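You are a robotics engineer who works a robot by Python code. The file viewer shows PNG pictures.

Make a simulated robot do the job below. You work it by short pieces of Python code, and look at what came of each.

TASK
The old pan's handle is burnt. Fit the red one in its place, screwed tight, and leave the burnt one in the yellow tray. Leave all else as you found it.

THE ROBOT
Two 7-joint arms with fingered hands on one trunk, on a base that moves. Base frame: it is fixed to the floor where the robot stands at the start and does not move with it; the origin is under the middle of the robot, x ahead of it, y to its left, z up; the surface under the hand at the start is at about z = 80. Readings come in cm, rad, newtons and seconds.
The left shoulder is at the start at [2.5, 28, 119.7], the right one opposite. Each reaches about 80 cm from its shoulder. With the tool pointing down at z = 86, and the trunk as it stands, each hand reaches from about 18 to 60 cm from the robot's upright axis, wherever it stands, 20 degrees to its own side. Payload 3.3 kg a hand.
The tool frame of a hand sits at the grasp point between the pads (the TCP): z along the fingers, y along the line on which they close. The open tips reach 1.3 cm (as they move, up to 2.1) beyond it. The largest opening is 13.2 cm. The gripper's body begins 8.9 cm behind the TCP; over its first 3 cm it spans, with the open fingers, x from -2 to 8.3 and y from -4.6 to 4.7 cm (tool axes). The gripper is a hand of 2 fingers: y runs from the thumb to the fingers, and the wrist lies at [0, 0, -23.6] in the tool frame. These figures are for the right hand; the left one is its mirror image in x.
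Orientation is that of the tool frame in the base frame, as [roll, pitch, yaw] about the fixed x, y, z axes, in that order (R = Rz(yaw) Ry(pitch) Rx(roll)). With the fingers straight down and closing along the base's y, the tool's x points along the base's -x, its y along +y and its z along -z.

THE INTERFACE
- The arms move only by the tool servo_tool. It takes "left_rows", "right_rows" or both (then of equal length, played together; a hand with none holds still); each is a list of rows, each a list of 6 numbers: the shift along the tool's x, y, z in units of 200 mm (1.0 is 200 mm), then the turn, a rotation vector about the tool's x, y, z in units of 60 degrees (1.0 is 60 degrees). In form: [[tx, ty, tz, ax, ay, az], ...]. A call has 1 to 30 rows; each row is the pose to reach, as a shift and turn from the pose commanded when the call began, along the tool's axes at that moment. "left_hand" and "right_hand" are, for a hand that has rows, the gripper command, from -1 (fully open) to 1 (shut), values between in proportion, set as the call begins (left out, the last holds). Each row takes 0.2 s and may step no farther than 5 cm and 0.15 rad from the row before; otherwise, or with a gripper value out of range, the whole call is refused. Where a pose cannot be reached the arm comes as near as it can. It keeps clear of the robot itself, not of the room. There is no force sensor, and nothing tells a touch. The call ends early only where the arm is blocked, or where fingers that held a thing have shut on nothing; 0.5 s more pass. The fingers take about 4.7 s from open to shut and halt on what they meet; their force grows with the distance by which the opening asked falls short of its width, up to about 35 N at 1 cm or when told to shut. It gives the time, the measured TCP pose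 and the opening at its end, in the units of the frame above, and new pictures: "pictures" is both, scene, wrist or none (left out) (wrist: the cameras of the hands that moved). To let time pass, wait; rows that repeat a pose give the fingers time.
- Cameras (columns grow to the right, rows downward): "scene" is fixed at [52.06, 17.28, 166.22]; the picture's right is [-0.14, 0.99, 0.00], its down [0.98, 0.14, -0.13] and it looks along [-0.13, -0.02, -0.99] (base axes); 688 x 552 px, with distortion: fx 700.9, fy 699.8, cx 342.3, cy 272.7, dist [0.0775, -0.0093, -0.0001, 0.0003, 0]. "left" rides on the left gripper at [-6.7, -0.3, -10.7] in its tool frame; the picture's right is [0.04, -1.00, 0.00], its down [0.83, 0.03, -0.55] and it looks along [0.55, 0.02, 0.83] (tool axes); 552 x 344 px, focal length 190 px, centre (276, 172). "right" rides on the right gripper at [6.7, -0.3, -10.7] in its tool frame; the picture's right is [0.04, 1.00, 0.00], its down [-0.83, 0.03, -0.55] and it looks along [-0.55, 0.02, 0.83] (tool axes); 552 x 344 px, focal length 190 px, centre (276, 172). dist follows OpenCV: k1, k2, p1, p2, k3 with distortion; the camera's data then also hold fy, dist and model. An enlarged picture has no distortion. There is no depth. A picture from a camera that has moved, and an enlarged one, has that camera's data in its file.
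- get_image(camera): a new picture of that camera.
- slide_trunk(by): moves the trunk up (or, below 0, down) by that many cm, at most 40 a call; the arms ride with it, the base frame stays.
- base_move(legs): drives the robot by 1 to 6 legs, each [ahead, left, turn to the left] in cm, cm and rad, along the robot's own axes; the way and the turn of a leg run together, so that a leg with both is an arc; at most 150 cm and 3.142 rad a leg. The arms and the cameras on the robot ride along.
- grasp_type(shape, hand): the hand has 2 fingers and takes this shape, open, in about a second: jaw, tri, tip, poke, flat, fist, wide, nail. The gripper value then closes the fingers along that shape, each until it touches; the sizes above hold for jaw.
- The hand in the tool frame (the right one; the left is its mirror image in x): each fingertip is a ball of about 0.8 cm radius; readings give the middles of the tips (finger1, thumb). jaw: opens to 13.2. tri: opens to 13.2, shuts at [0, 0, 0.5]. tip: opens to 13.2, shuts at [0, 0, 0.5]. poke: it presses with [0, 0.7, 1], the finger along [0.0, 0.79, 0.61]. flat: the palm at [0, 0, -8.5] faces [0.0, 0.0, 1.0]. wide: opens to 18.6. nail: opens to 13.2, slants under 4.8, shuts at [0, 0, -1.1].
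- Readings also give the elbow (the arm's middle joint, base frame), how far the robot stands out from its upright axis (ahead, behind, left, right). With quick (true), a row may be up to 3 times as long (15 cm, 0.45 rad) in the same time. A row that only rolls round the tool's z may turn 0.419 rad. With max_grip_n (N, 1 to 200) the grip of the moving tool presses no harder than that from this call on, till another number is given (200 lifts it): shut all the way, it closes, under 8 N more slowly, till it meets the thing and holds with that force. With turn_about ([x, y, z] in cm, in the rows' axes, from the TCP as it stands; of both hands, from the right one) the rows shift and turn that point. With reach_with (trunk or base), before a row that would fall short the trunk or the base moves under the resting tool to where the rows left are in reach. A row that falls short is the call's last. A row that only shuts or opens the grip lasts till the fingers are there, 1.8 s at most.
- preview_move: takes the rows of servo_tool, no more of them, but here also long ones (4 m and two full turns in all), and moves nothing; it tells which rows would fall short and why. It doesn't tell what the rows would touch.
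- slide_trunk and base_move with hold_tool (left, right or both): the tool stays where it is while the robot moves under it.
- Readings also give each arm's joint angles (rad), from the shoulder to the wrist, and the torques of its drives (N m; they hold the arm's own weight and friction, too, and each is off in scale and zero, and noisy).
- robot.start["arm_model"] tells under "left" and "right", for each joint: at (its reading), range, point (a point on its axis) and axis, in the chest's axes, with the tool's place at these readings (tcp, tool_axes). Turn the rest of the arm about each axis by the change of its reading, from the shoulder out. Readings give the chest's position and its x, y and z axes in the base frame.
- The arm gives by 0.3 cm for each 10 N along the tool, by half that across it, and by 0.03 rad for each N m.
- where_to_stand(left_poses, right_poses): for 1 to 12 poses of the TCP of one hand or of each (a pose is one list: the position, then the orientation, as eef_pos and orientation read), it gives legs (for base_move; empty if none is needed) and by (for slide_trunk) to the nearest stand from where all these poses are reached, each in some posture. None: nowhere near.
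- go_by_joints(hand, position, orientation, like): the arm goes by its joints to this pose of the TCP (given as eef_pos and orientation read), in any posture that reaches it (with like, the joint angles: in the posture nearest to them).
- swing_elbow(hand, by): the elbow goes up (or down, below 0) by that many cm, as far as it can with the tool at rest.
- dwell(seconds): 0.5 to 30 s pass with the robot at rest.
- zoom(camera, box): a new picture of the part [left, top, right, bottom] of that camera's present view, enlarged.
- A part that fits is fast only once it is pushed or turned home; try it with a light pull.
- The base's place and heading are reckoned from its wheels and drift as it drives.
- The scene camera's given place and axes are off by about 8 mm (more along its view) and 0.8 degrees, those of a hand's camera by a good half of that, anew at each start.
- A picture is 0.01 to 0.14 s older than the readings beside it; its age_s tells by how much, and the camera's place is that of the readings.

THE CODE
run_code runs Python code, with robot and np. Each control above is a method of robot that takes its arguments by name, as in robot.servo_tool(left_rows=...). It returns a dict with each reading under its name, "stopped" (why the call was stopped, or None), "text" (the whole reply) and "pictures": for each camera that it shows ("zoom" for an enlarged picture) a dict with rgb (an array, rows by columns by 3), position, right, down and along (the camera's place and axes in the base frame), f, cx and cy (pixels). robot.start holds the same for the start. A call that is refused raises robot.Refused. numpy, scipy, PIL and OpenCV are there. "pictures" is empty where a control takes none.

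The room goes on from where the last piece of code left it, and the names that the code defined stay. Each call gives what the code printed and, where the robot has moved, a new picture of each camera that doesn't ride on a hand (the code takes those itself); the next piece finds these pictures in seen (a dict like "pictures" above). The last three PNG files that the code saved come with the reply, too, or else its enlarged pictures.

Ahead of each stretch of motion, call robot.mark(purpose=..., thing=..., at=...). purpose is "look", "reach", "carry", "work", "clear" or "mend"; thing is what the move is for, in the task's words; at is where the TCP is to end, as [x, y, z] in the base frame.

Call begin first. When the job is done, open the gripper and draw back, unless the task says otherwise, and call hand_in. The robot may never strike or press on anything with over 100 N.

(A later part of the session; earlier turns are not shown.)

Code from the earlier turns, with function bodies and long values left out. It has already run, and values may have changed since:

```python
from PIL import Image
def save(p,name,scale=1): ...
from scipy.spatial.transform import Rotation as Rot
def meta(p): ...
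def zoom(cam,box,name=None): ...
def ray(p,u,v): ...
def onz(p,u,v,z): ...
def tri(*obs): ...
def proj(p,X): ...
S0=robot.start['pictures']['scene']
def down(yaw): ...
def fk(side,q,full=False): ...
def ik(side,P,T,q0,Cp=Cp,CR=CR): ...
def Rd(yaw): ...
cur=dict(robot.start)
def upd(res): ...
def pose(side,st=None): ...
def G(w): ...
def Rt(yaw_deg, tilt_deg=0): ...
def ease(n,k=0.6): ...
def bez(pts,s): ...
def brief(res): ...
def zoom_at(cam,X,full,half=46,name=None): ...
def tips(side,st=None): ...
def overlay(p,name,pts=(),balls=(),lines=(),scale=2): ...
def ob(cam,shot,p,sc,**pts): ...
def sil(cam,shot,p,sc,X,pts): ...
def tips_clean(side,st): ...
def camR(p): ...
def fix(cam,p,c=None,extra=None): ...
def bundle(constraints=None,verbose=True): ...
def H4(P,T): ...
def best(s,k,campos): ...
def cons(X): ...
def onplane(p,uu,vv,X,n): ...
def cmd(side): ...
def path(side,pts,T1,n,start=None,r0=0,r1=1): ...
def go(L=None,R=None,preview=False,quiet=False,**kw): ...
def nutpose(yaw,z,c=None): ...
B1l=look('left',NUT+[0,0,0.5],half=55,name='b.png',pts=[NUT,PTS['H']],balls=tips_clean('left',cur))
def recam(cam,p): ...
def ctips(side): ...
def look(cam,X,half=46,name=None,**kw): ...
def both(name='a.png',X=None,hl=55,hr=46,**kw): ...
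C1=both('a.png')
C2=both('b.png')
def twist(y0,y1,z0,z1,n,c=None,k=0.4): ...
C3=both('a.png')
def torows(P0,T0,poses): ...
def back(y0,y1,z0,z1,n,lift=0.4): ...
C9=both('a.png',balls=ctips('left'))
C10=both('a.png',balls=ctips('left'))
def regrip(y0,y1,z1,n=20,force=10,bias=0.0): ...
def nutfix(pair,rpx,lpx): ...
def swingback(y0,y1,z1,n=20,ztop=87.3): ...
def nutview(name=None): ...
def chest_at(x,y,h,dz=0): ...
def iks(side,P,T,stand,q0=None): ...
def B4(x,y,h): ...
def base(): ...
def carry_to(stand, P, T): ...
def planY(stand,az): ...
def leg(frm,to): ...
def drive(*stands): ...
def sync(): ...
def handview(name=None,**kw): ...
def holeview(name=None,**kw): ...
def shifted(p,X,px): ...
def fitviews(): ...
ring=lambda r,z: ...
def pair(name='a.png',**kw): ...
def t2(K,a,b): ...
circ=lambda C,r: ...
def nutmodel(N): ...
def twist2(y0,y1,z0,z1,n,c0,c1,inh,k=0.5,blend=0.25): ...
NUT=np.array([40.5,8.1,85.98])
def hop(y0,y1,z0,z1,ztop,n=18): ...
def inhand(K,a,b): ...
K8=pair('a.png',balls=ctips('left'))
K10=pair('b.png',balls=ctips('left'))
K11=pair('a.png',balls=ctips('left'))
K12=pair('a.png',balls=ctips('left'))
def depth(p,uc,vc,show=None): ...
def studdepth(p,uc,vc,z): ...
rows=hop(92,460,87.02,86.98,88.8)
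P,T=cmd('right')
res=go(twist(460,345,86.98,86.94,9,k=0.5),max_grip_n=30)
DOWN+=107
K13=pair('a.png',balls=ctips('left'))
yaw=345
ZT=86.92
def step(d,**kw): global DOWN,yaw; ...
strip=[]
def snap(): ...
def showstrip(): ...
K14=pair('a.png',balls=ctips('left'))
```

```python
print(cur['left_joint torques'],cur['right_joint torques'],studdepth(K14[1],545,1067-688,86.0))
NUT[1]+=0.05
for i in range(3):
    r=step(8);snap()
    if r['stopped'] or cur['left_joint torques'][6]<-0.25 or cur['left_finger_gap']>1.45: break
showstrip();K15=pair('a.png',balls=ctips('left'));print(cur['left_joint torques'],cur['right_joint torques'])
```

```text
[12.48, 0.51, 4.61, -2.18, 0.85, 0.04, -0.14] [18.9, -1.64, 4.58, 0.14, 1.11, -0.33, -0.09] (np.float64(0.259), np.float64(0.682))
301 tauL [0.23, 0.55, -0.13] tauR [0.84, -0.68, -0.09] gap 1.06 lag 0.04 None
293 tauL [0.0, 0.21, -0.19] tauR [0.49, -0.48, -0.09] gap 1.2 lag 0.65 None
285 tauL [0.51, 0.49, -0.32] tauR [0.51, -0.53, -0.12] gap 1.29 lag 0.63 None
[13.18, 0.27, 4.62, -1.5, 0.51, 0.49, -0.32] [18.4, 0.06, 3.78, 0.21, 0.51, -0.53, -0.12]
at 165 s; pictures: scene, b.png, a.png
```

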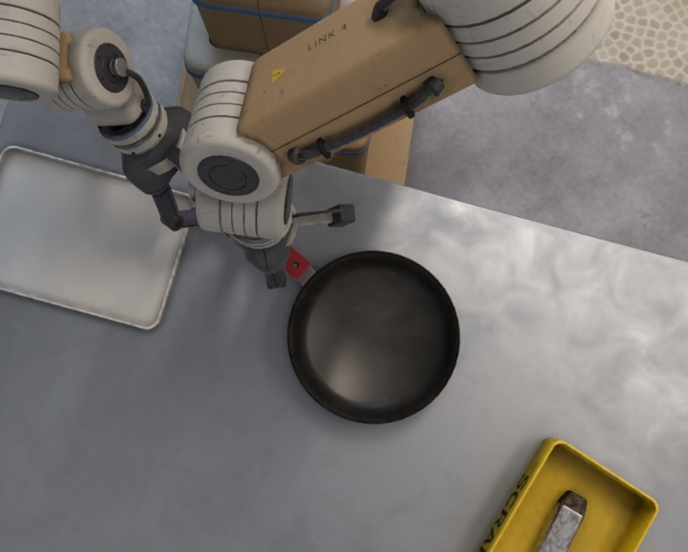

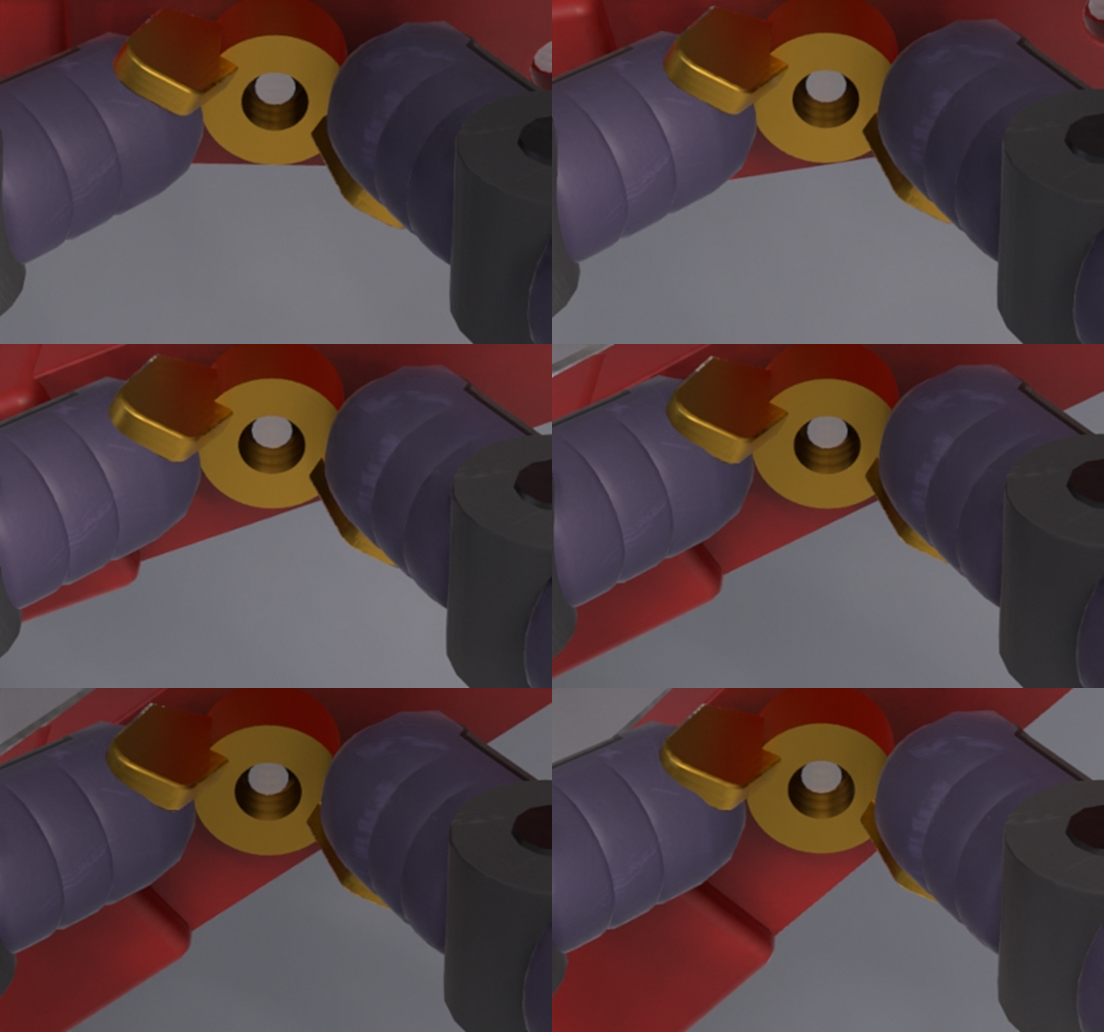

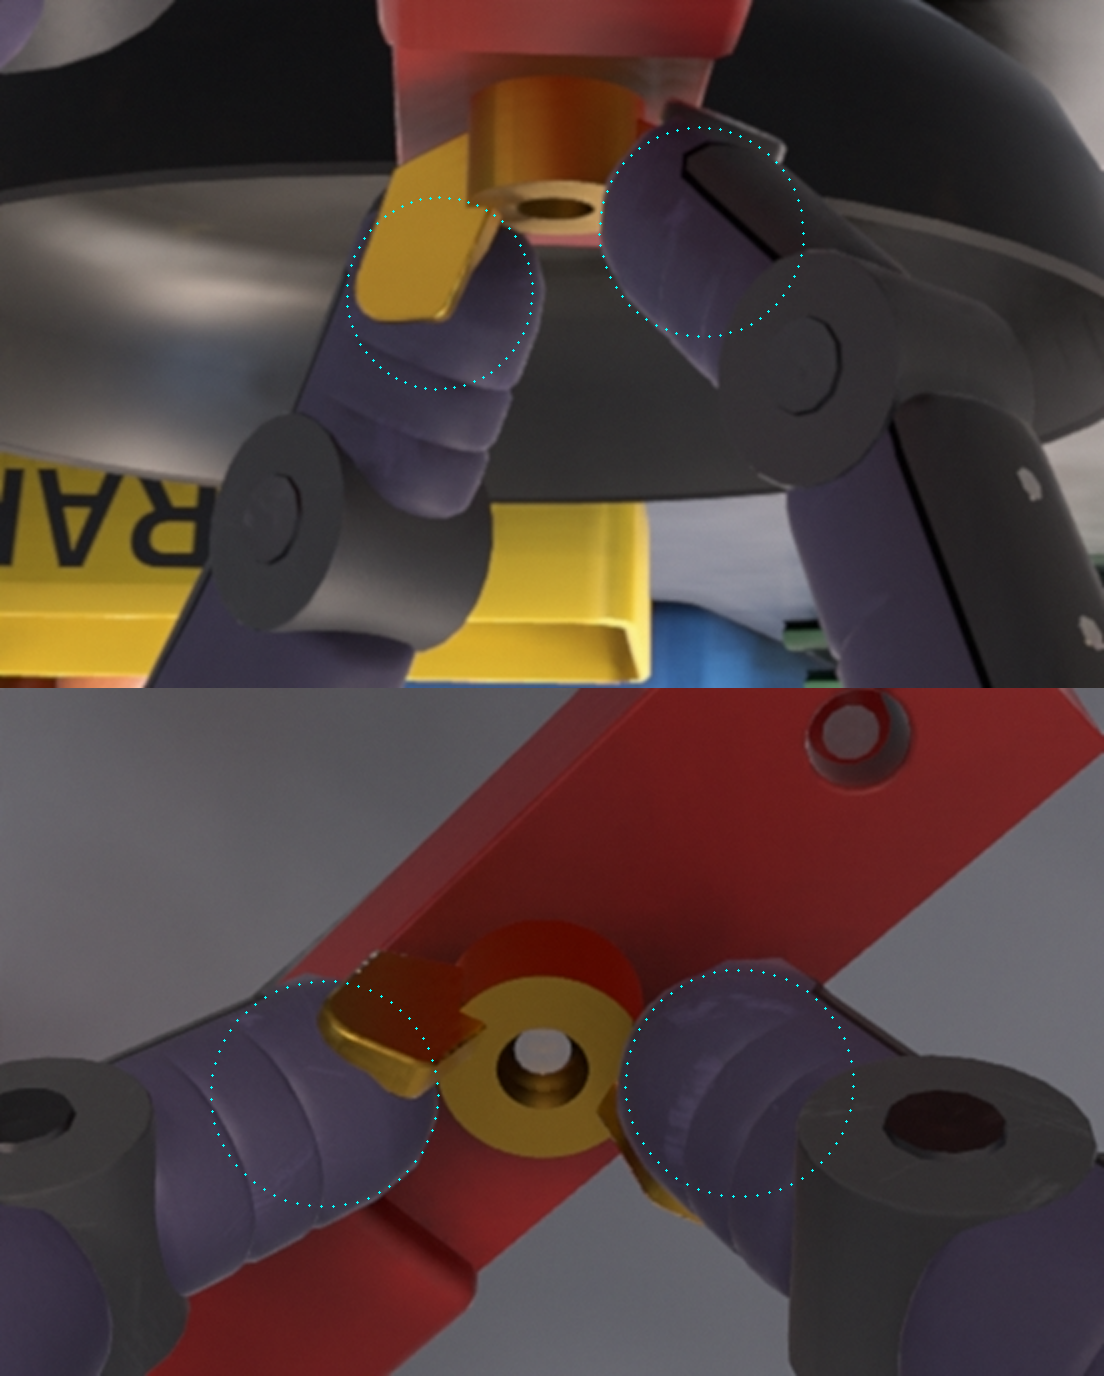

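```python
strip.clear();snap()
for i in range(3):
    r=step(5);snap()
    if r['stopped'] or cur['left_joint torques'][6]<-0.5 or cur['left_finger_gap']>1.55: break
showstrip();K16=pair('a.png',balls=ctips('left'));print(cur['left_joint torques'],cur['right_joint torques'])
```

```text
280 tauL [0.26, 0.09, -0.27] tauR [0.54, -0.61, -0.12] gap 0.96 lag 0.65 None
275 tauL [0.4, 0.03, -0.33] tauR [0.49, -0.47, -0.18] gap 1.0 lag 0.6 None
270 tauL [-0.1, 0.37, -0.35] tauR [0.23, -0.62, -0.25] gap 1.17 lag 0.79 None
[11.65, 1.43, 3.86, -1.03, -0.1, 0.37, -0.35] [18.43, -0.44, 3.31, -0.39, 0.23, -0.62, -0.25]
at 168 s; pictures: scene, b.png, a.png
```

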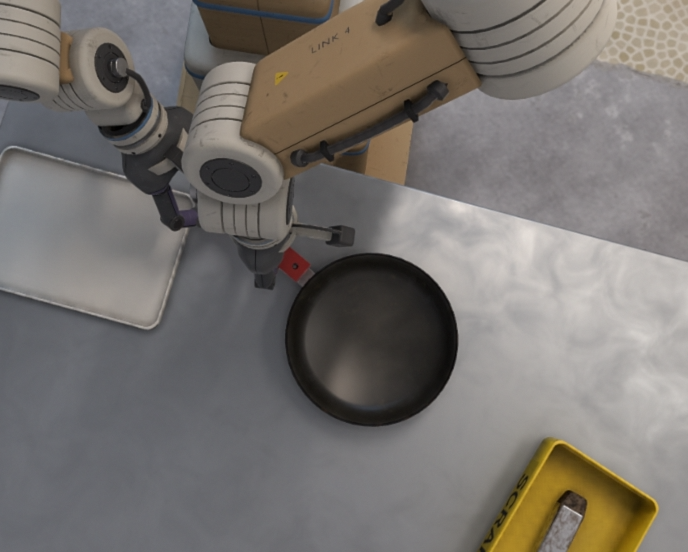

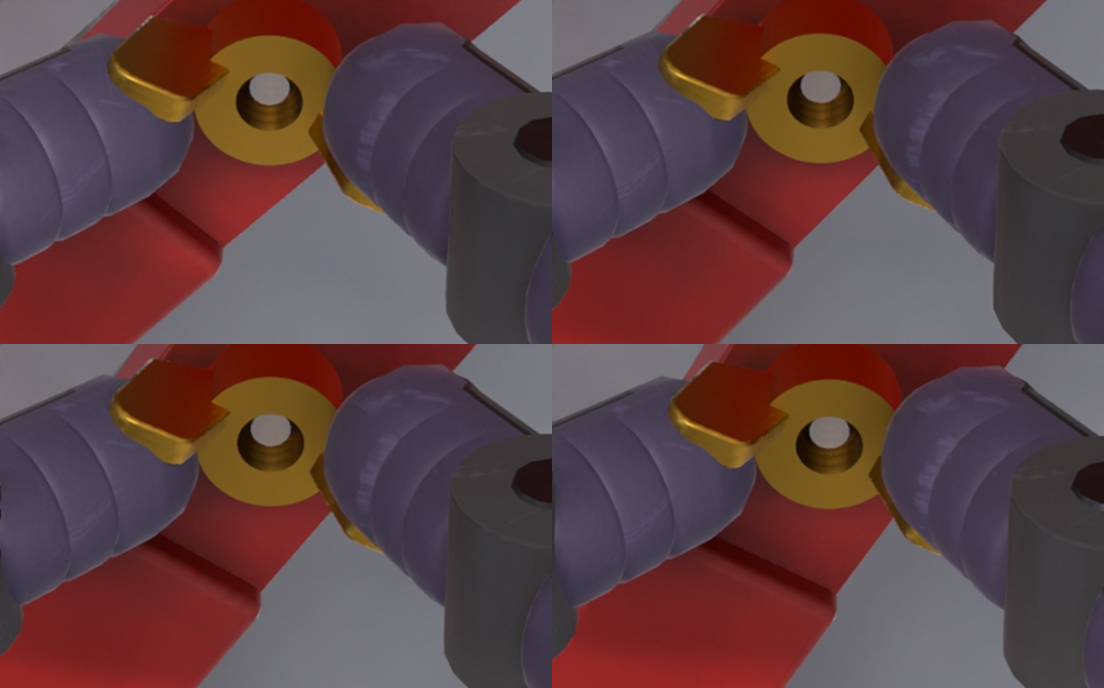

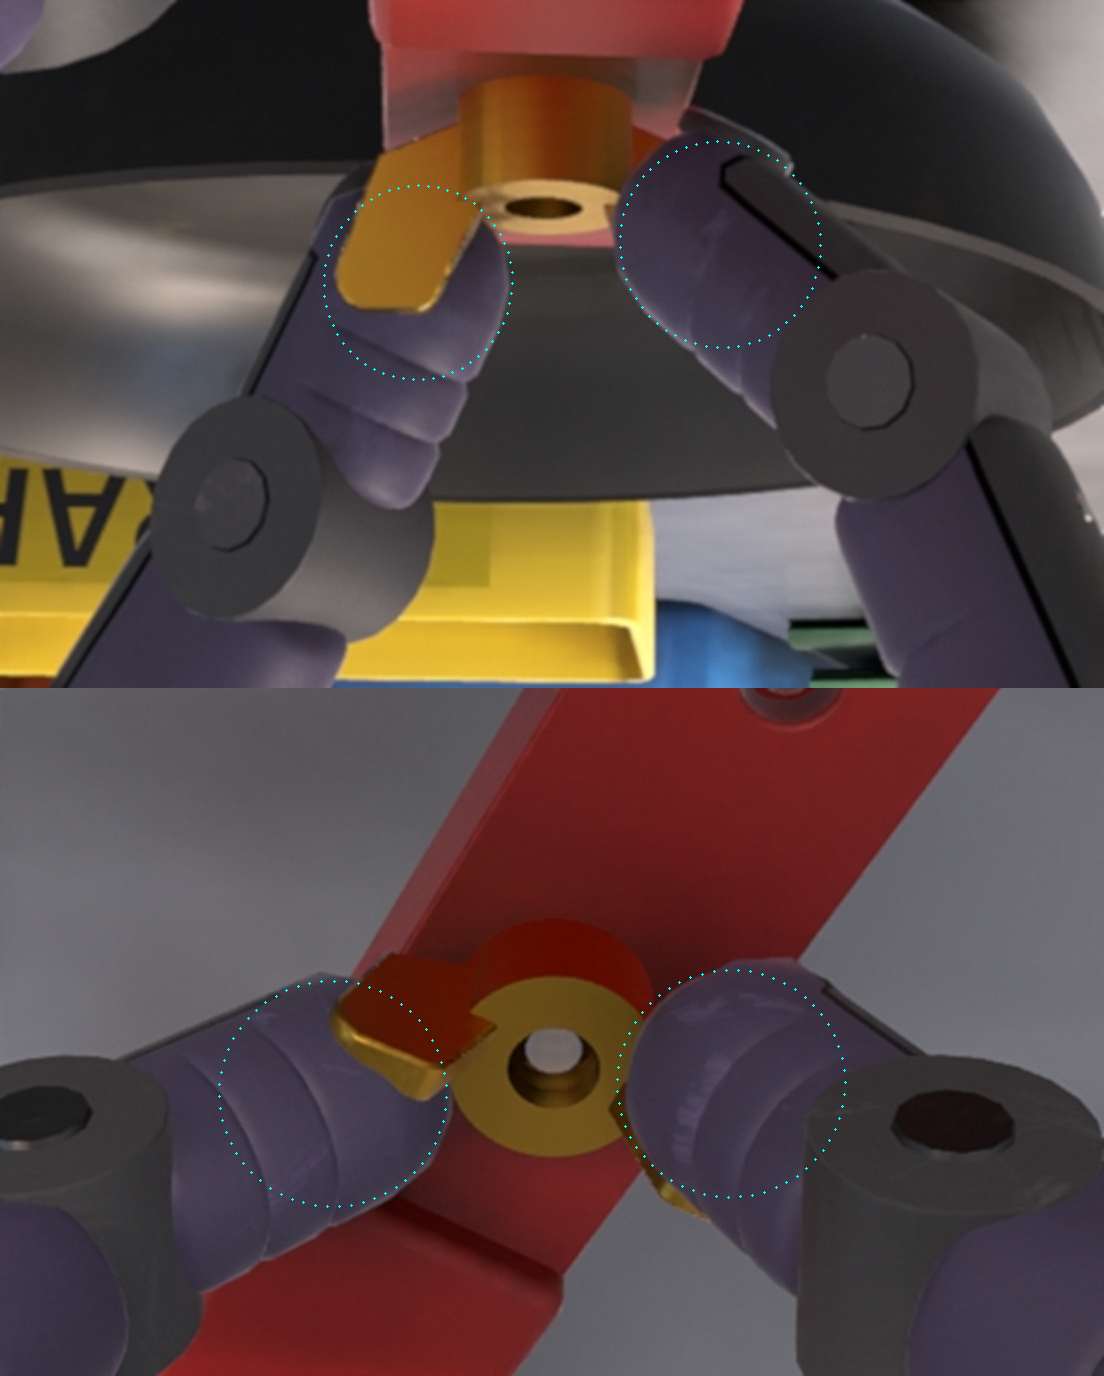

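```python
strip.clear();snap()
for i in range(3):
    r=step(10);snap()
    if r['stopped'] or cur['left_joint torques'][6]<-0.62 or cur['left_finger_gap']>1.6: break
showstrip();K17=pair('a.png',balls=ctips('left'));print(cur['left_joint torques'],cur['right_joint torques'],cur['right_finger_gap'])
```

```text
260 tauL [0.33, 0.57, -0.45] tauR [0.23, -0.77, -0.24] gap 1.11 lag 0.99 None
250 tauL [-0.16, 0.73, -0.53] tauR [0.18, -0.99, -0.22] gap 1.07 lag 0.97 None
240 tauL [-0.06, 1.04, -0.67] tauR [0.1, -1.33, -0.26] gap 1.2 lag 1.57 None
[12.52, -0.32, 4.07, -0.06, -0.06, 1.04, -0.67] [20.56, 1.67, 3.7, -0.65, 0.1, -1.33, -0.26] 2.54
at 171 s; pictures: scene, b.png, a.png
```

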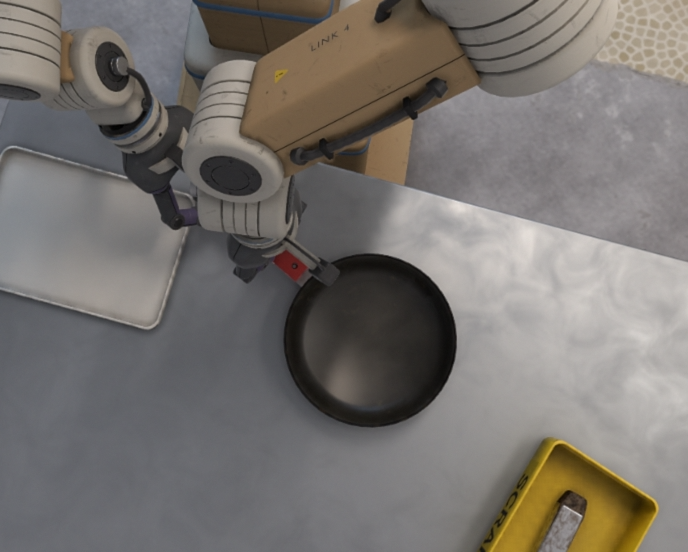

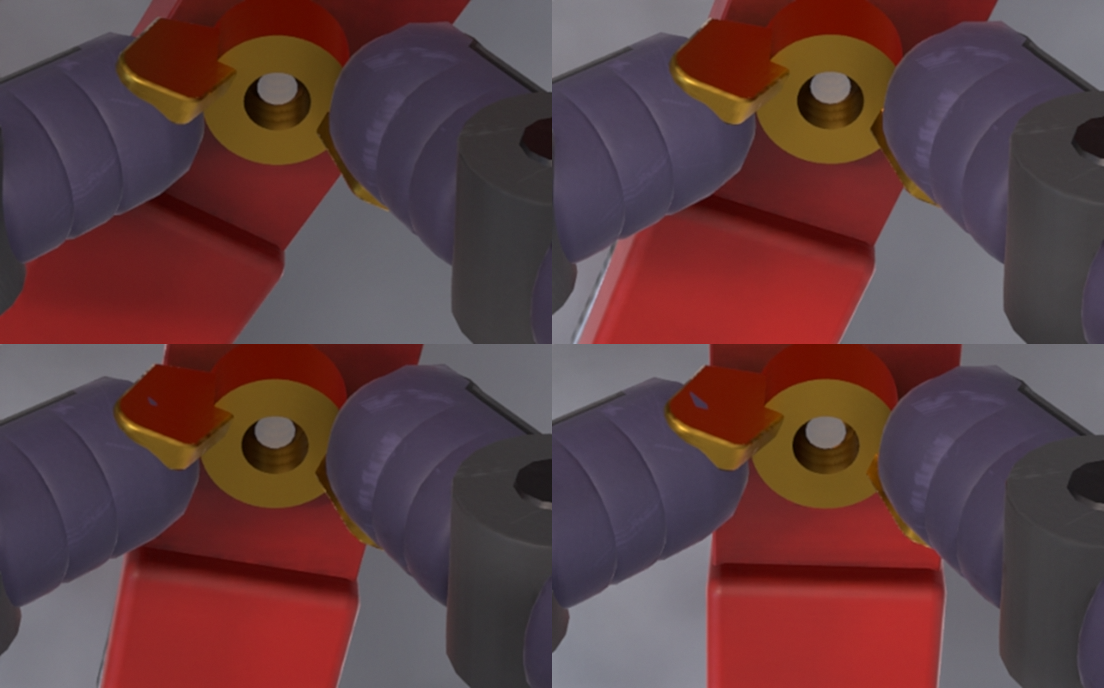

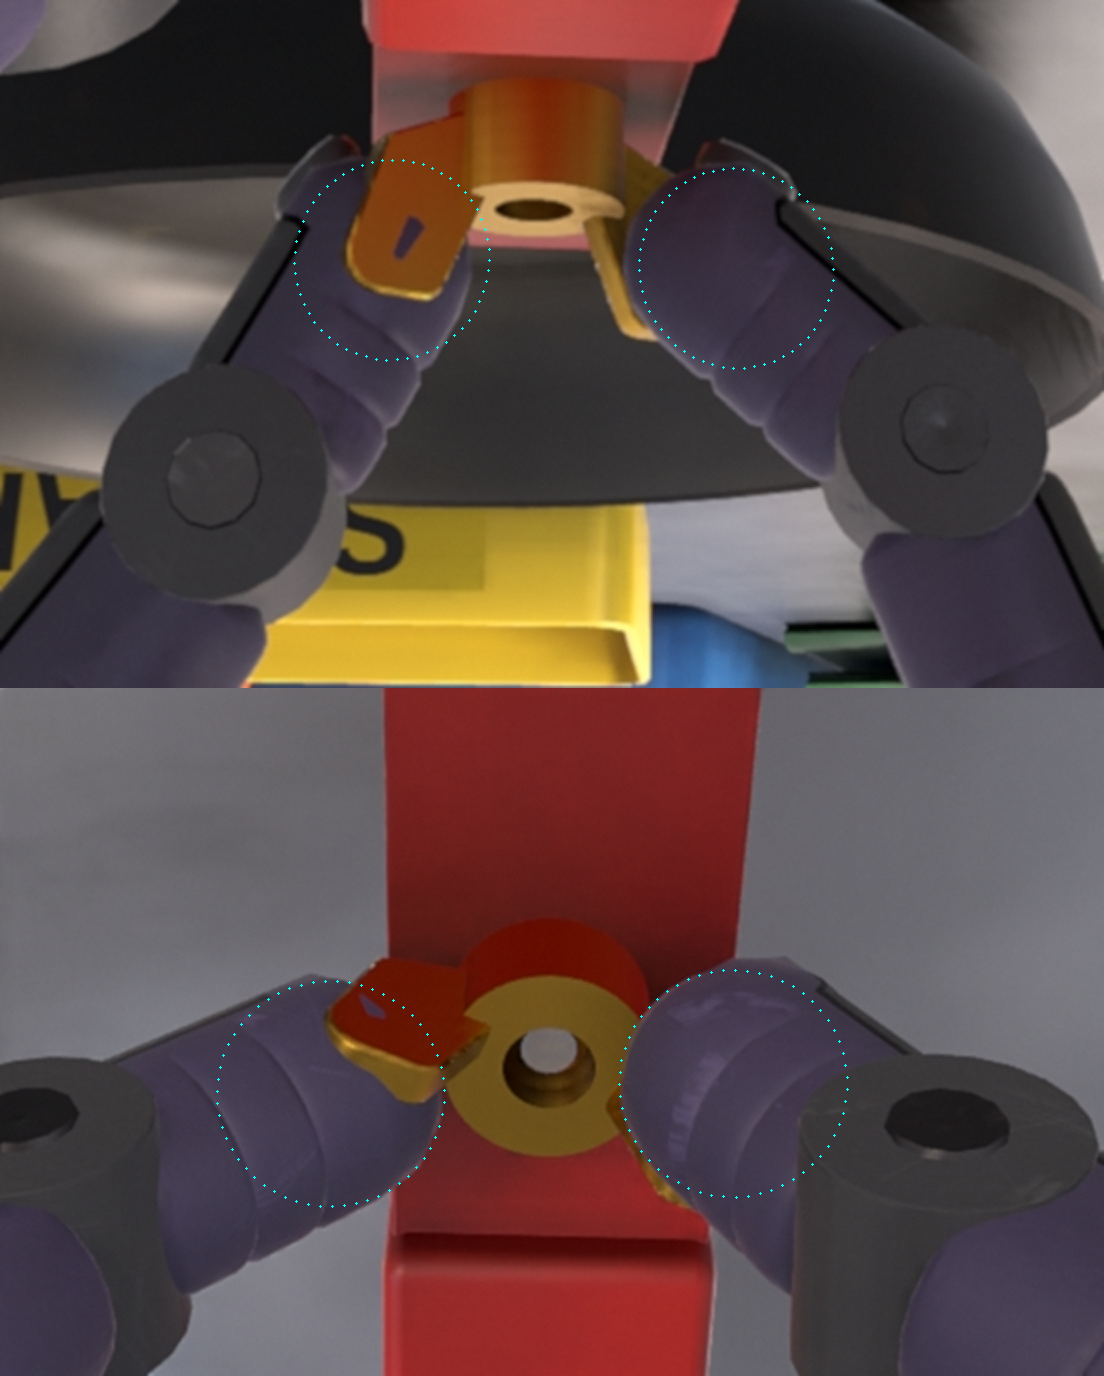

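```python
print('depth',studdepth(K17[1],549,1067-688,86.0))
robot.mark(purpose='clear',thing='wing nut',at=[float(NUT[0]),float(NUT[1]),89.6])
res=go([nutpose(yaw+8,ZT),nutpose(yaw+16,ZT),nutpose(yaw+24,ZT+0.2),nutpose(yaw+29,ZT+1.3),nutpose(yaw+31,89.6)])
K18=pair('a.png')
```

```text
depth (np.float64(0.256), np.float64(0.684))
t 171.9 stopped stopped in row 5 (left hand): the held thing left the tool; the commanded pose is now the measured one
left [40.41, 8.25, 89.61] [-179.9    0.1  -89. ] gap 0.9 
  q [1.927, -0.033, -2.084, 1.459, -1.082, 0.377, -0.058] 
  tau [12.64, 1.06, 3.82, -1.97, -0.08, 0.03, 0.0] elbow [29.77, 25.4, 127.34]
right [36.61, 1.05, 85.29] [-179.9   27.2 -119.4] gap 2.54 
  q [1.564, 0.19, -1.815, 1.868, -0.934, -0.368, 0.518] 
  tau [17.66, -0.99, 4.05, 1.01, 0.82, -0.1, 0.01] elbow [31.52, -30.32, 118.03]
 off left [-0.02   0.121  0.01 ] [ 0.001 -0.003 -0.001]
 off right [ 0.057 -0.038  0.047] [ 0.003 -0.001 -0.004]
time: 171.9
left_eef_pos: [40.41, 8.25, 89.61]
left_orientation: [-3.139, 0.001, -1.554]
left_finger_gap: 0.9
left_shape: jaw
left_fingertips: [[0.02, 0.94, 0.36], [-0.05, -1.01, 0.27]]
left_joint angles: [1.927, -0.033, -2.084, 1.459, -1.082, 0.377, -0.058]
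left_joint torques: [12.64, 1.06, 3.82, -1.97, -0.08, 0.03, 0.0]
left_elbow: [29.77, 25.4, 127.34]
right_eef_pos: [36.61, 1.05, 85.29]
right_orientation: [-3.139, 0.474, -2.084]
right_finger_gap: 2.54
right_shape: jaw
right_fingertips: [[0.11, 1.91, 0.4], [0.0, -1.97, 0.27]]
right_joint angles: [1.564, 0.19, -1.815, 1.868, -0.934, -0.368, 0.518]
right_joint torques: [17.66, -0.99, 4.05, 1.01, 0.82, -0.1, 0.01]
right_elbow: [31.52, -30.32, 118.03]
left joints allow a turn about the tool's z of: [3.142, -3.142]
trunk travel left (down, up): [-47.6, 28.5]
robot x, y, heading: [-0.61, 0.24, 0.008]
stands out: [46.6, 30.7, 34.1, 36.7]
chest position: [0.55, 0.21, 119.38]
chest axes: [[0.9995, 0.0063, -0.0297], [-0.0063, 1.0, 0.0003], [0.0297, -0.0001, 0.9996]]
stopped in row 5 (left hand): the held thing left the tool; the commanded pose is now the measured one
at 172 s; pictures: scene, a.png
```

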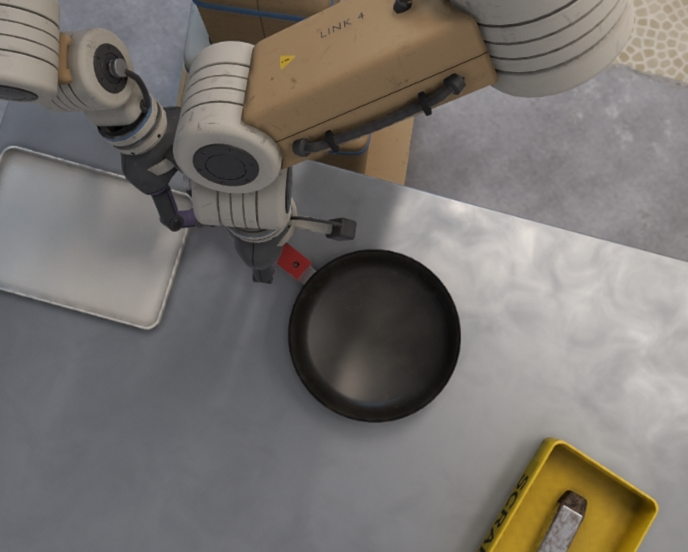

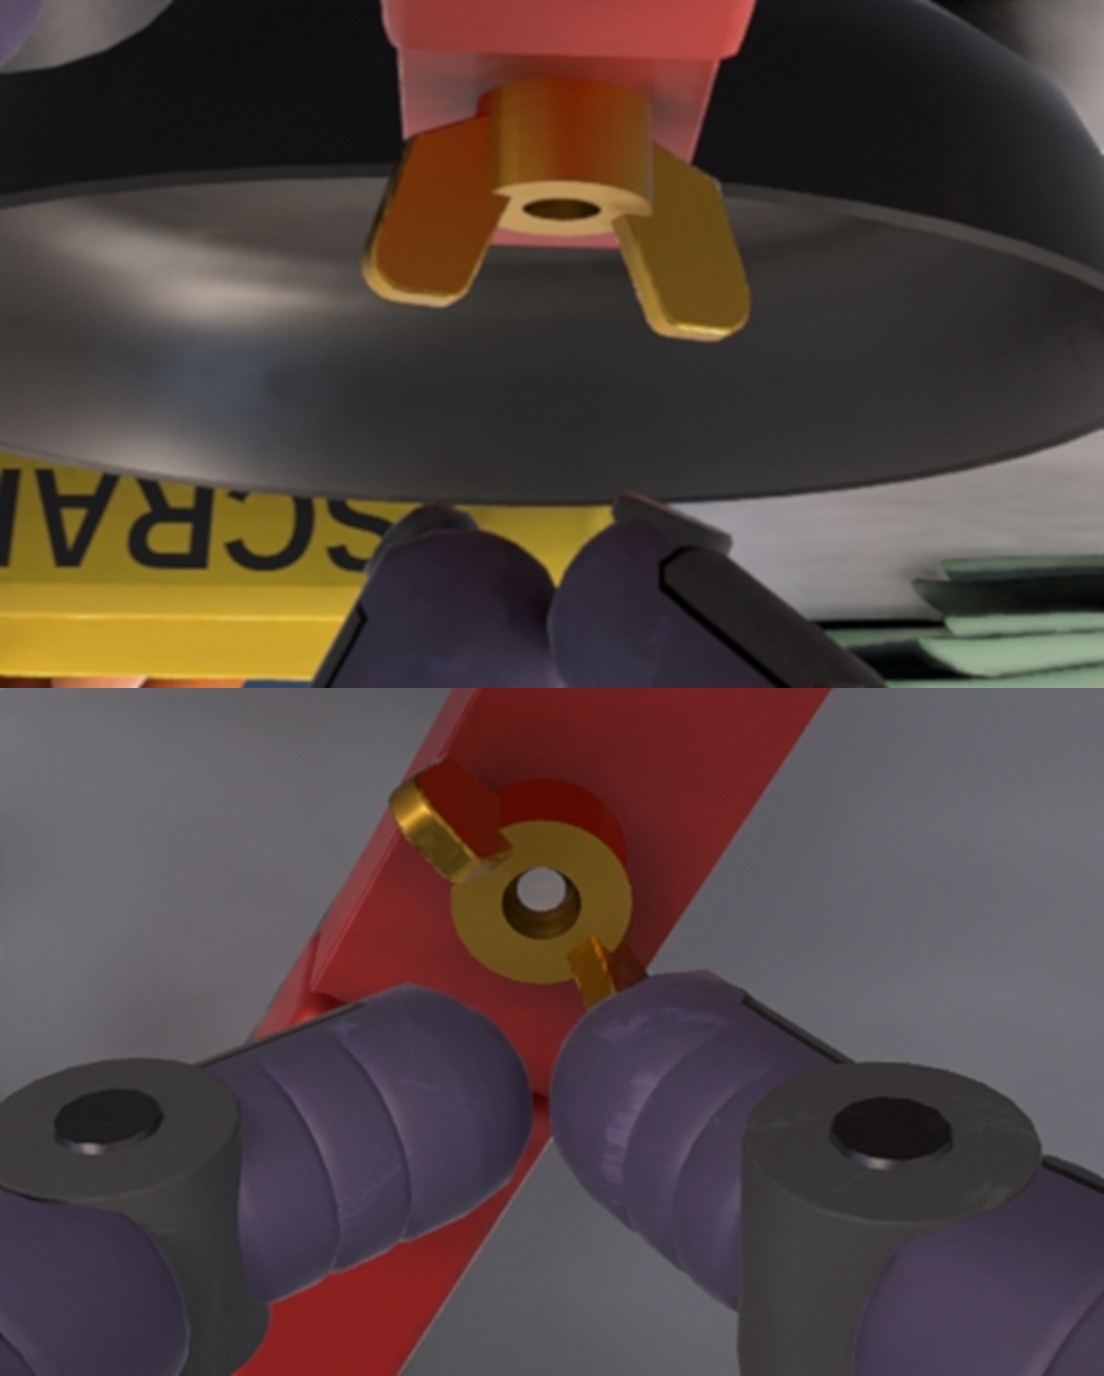

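```python
def az(p,a,za,b,zb):
    A,B=onz(p,a[0]/2,(a[1]-688)/2,za),onz(p,b[0]/2,(b[1]-688)/2,zb);return round(np.degrees(np.arctan2(*(B-A)[1::-1]))%180,1),round(np.linalg.norm((B-A)[:2]),2)
for nm,K,c,root,tip,e0,e1 in [('345',K13,(549,1067),(475,1003),(399,936),(288,801),(1100,972)),('309',K14,(545,1067),(468,1008),(388,943),(217,972),(985,692)),('285',K15,(542,1068),(461,1012),(380,953),(655,690),(330,990)),('240',K17,(549,1067),(463,1015),(382,959),(385,700),(391,1220)),('after',K18,(541,902),(503,831),(447,759),(828,690),(650,955))]:
    print(nm,'root',az(K[1],c,86.02,root,86.02),'corner',az(K[1],c,86.02,tip,85.72),'handle',az(K[1],e0,85.12,e1,85.12))
print(studdepth(K18[1],541,902-688,86.02))
```

```text
345 root (np.float64(27.7), np.float64(0.75)) corner (np.float64(32.7), np.float64(1.41)) handle (np.float64(60.2), np.float64(6.2))
309 root (np.float64(175.1), np.float64(0.74)) corner (np.float64(179.9), np.float64(1.41)) handle (np.float64(58.9), np.float64(5.98))
285 root (np.float64(154.0), np.float64(0.74)) corner (np.float64(159.2), np.float64(1.4)) handle (np.float64(57.7), np.float64(3.39))
240 root (np.float64(112.8), np.float64(0.75)) corner (np.float64(117.0), np.float64(1.4)) handle (np.float64(55.8), np.float64(4.49))
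after root (np.float64(114.6), np.float64(0.72)) corner (np.float64(122.8), np.float64(1.39)) handle (np.float64(59.6), np.float64(2.89))
(np.float64(0.258), np.float64(0.681))
at 172 s; pictures: none, as the robot has not moved
```

```python
sync()
PR,TR_=cmd('right');PL,TL=cmd('left')
endR=PR-9*TR_[:,2]+[0,-4,2];endL=np.array([34,28,98.])
robot.mark(purpose='clear',thing='red handle',at=list(map(float,endR)))
n=14
pL=path('left',[PL+[0,2,6],endL],TL,n)
pR=[(PR,TR_)]*5+path('right',[PR-6*TR_[:,2],endR],TR_,n-5)
t=robot.preview_move(left_rows=torows(PL,TL,pL),right_rows=torows(PR,TR_,pR))['text'];print(t);assert t.startswith('every')
res=go(pL,pR,left_hand=G(8),right_hand=G(9))
zoom('scene',[185,165,345,305],'a.png')
Fr=look('right',np.array([39,5.5,85]),half=70,name='b.png')
now=robot.get_image(camera='scene')['pictures']['scene']
save({'rgb':np.hstack([S0['rgb'],now['rgb']])},'c.png')
```

```text
every row is in reach
left fingertips at the last pose, as now bent (base frame): [[33.1, 28.0, 97.5], [35.1, 28.0, 97.6]]
right fingertips at the last pose, as now bent (base frame): [[32.9, -5.3, 95.0], [36.2, -7.2, 95.1]]
t 175.7 stopped None
left [34.1, 28.16, 97.75] [-179.9    0.1  -89.2] gap 7.79 
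  q [2.251, 0.672, -2.103, 2.098, -1.234, 0.379, -0.208] 
  tau [10.05, -2.66, 4.41, -1.91, -0.06, 0.04, 0.01] elbow [21.91, 44.83, 133.14]
right [34.61, -6.34, 95.37] [-179.7   27.2 -119.3] gap 8.93 
  q [1.803, 0.473, -1.663, 2.227, -1.101, -0.168, 0.696] 
  tau [16.6, -1.45, 3.85, -0.48, 0.61, -0.11, -0.04] elbow [28.95, -38.37, 124.84]
 off left [ 0.1   0.16 -0.25] [-0.     0.001 -0.002]
 off right [0.037 0.177 0.072] [-0.001 -0.002  0.001]
at 176 s; pictures: scene, a.png, b.png, c.png
```

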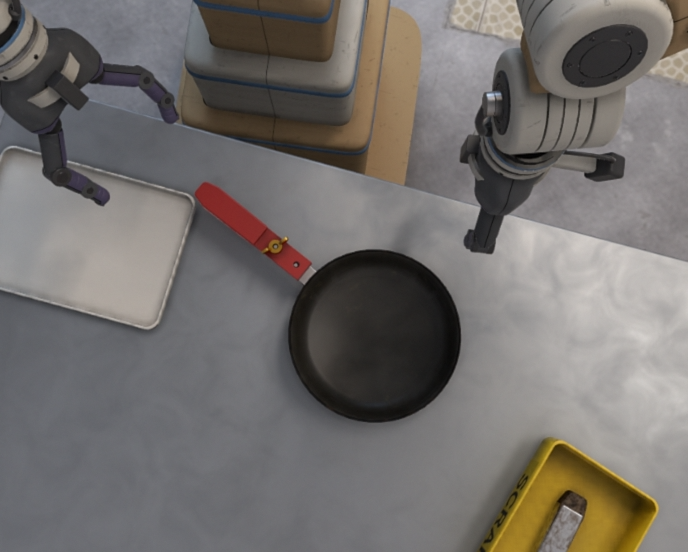

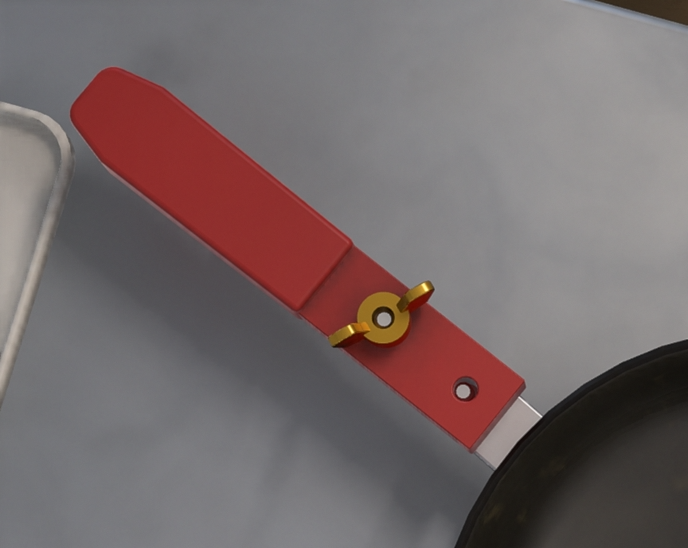

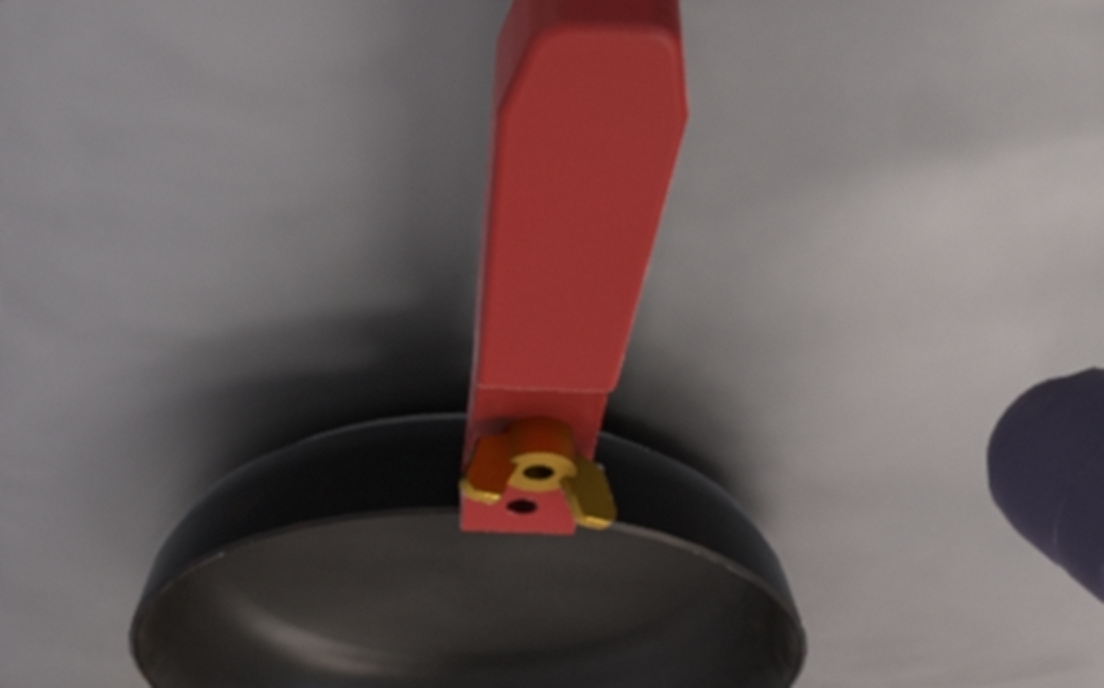

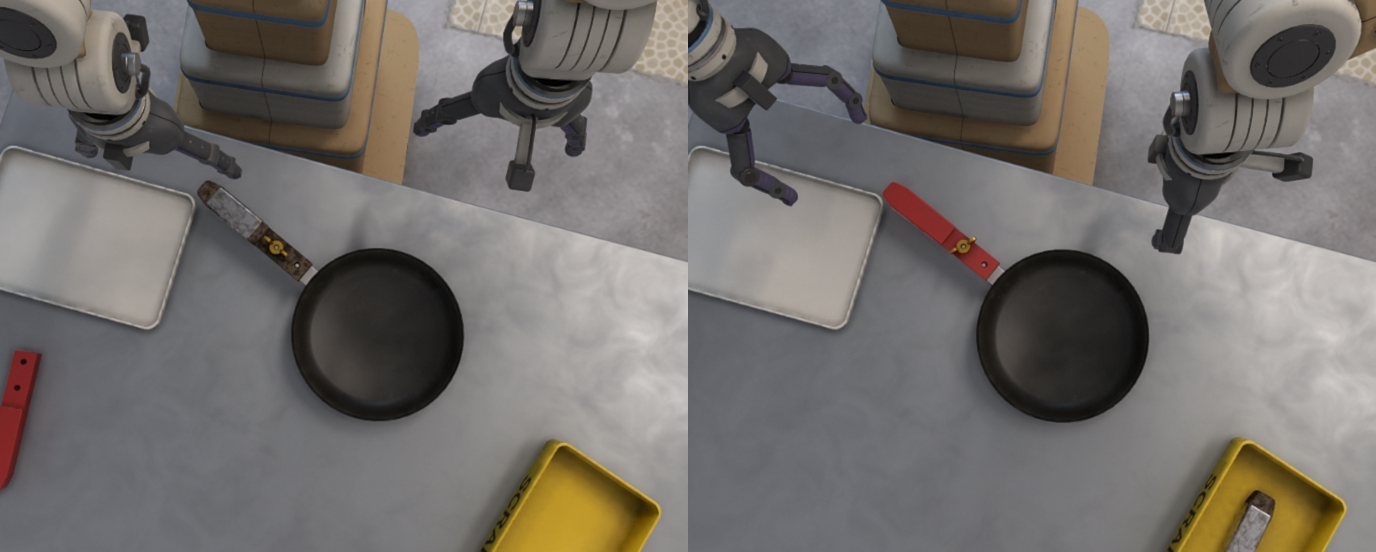

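Request:
hand_in()

```text
Handed in.
```

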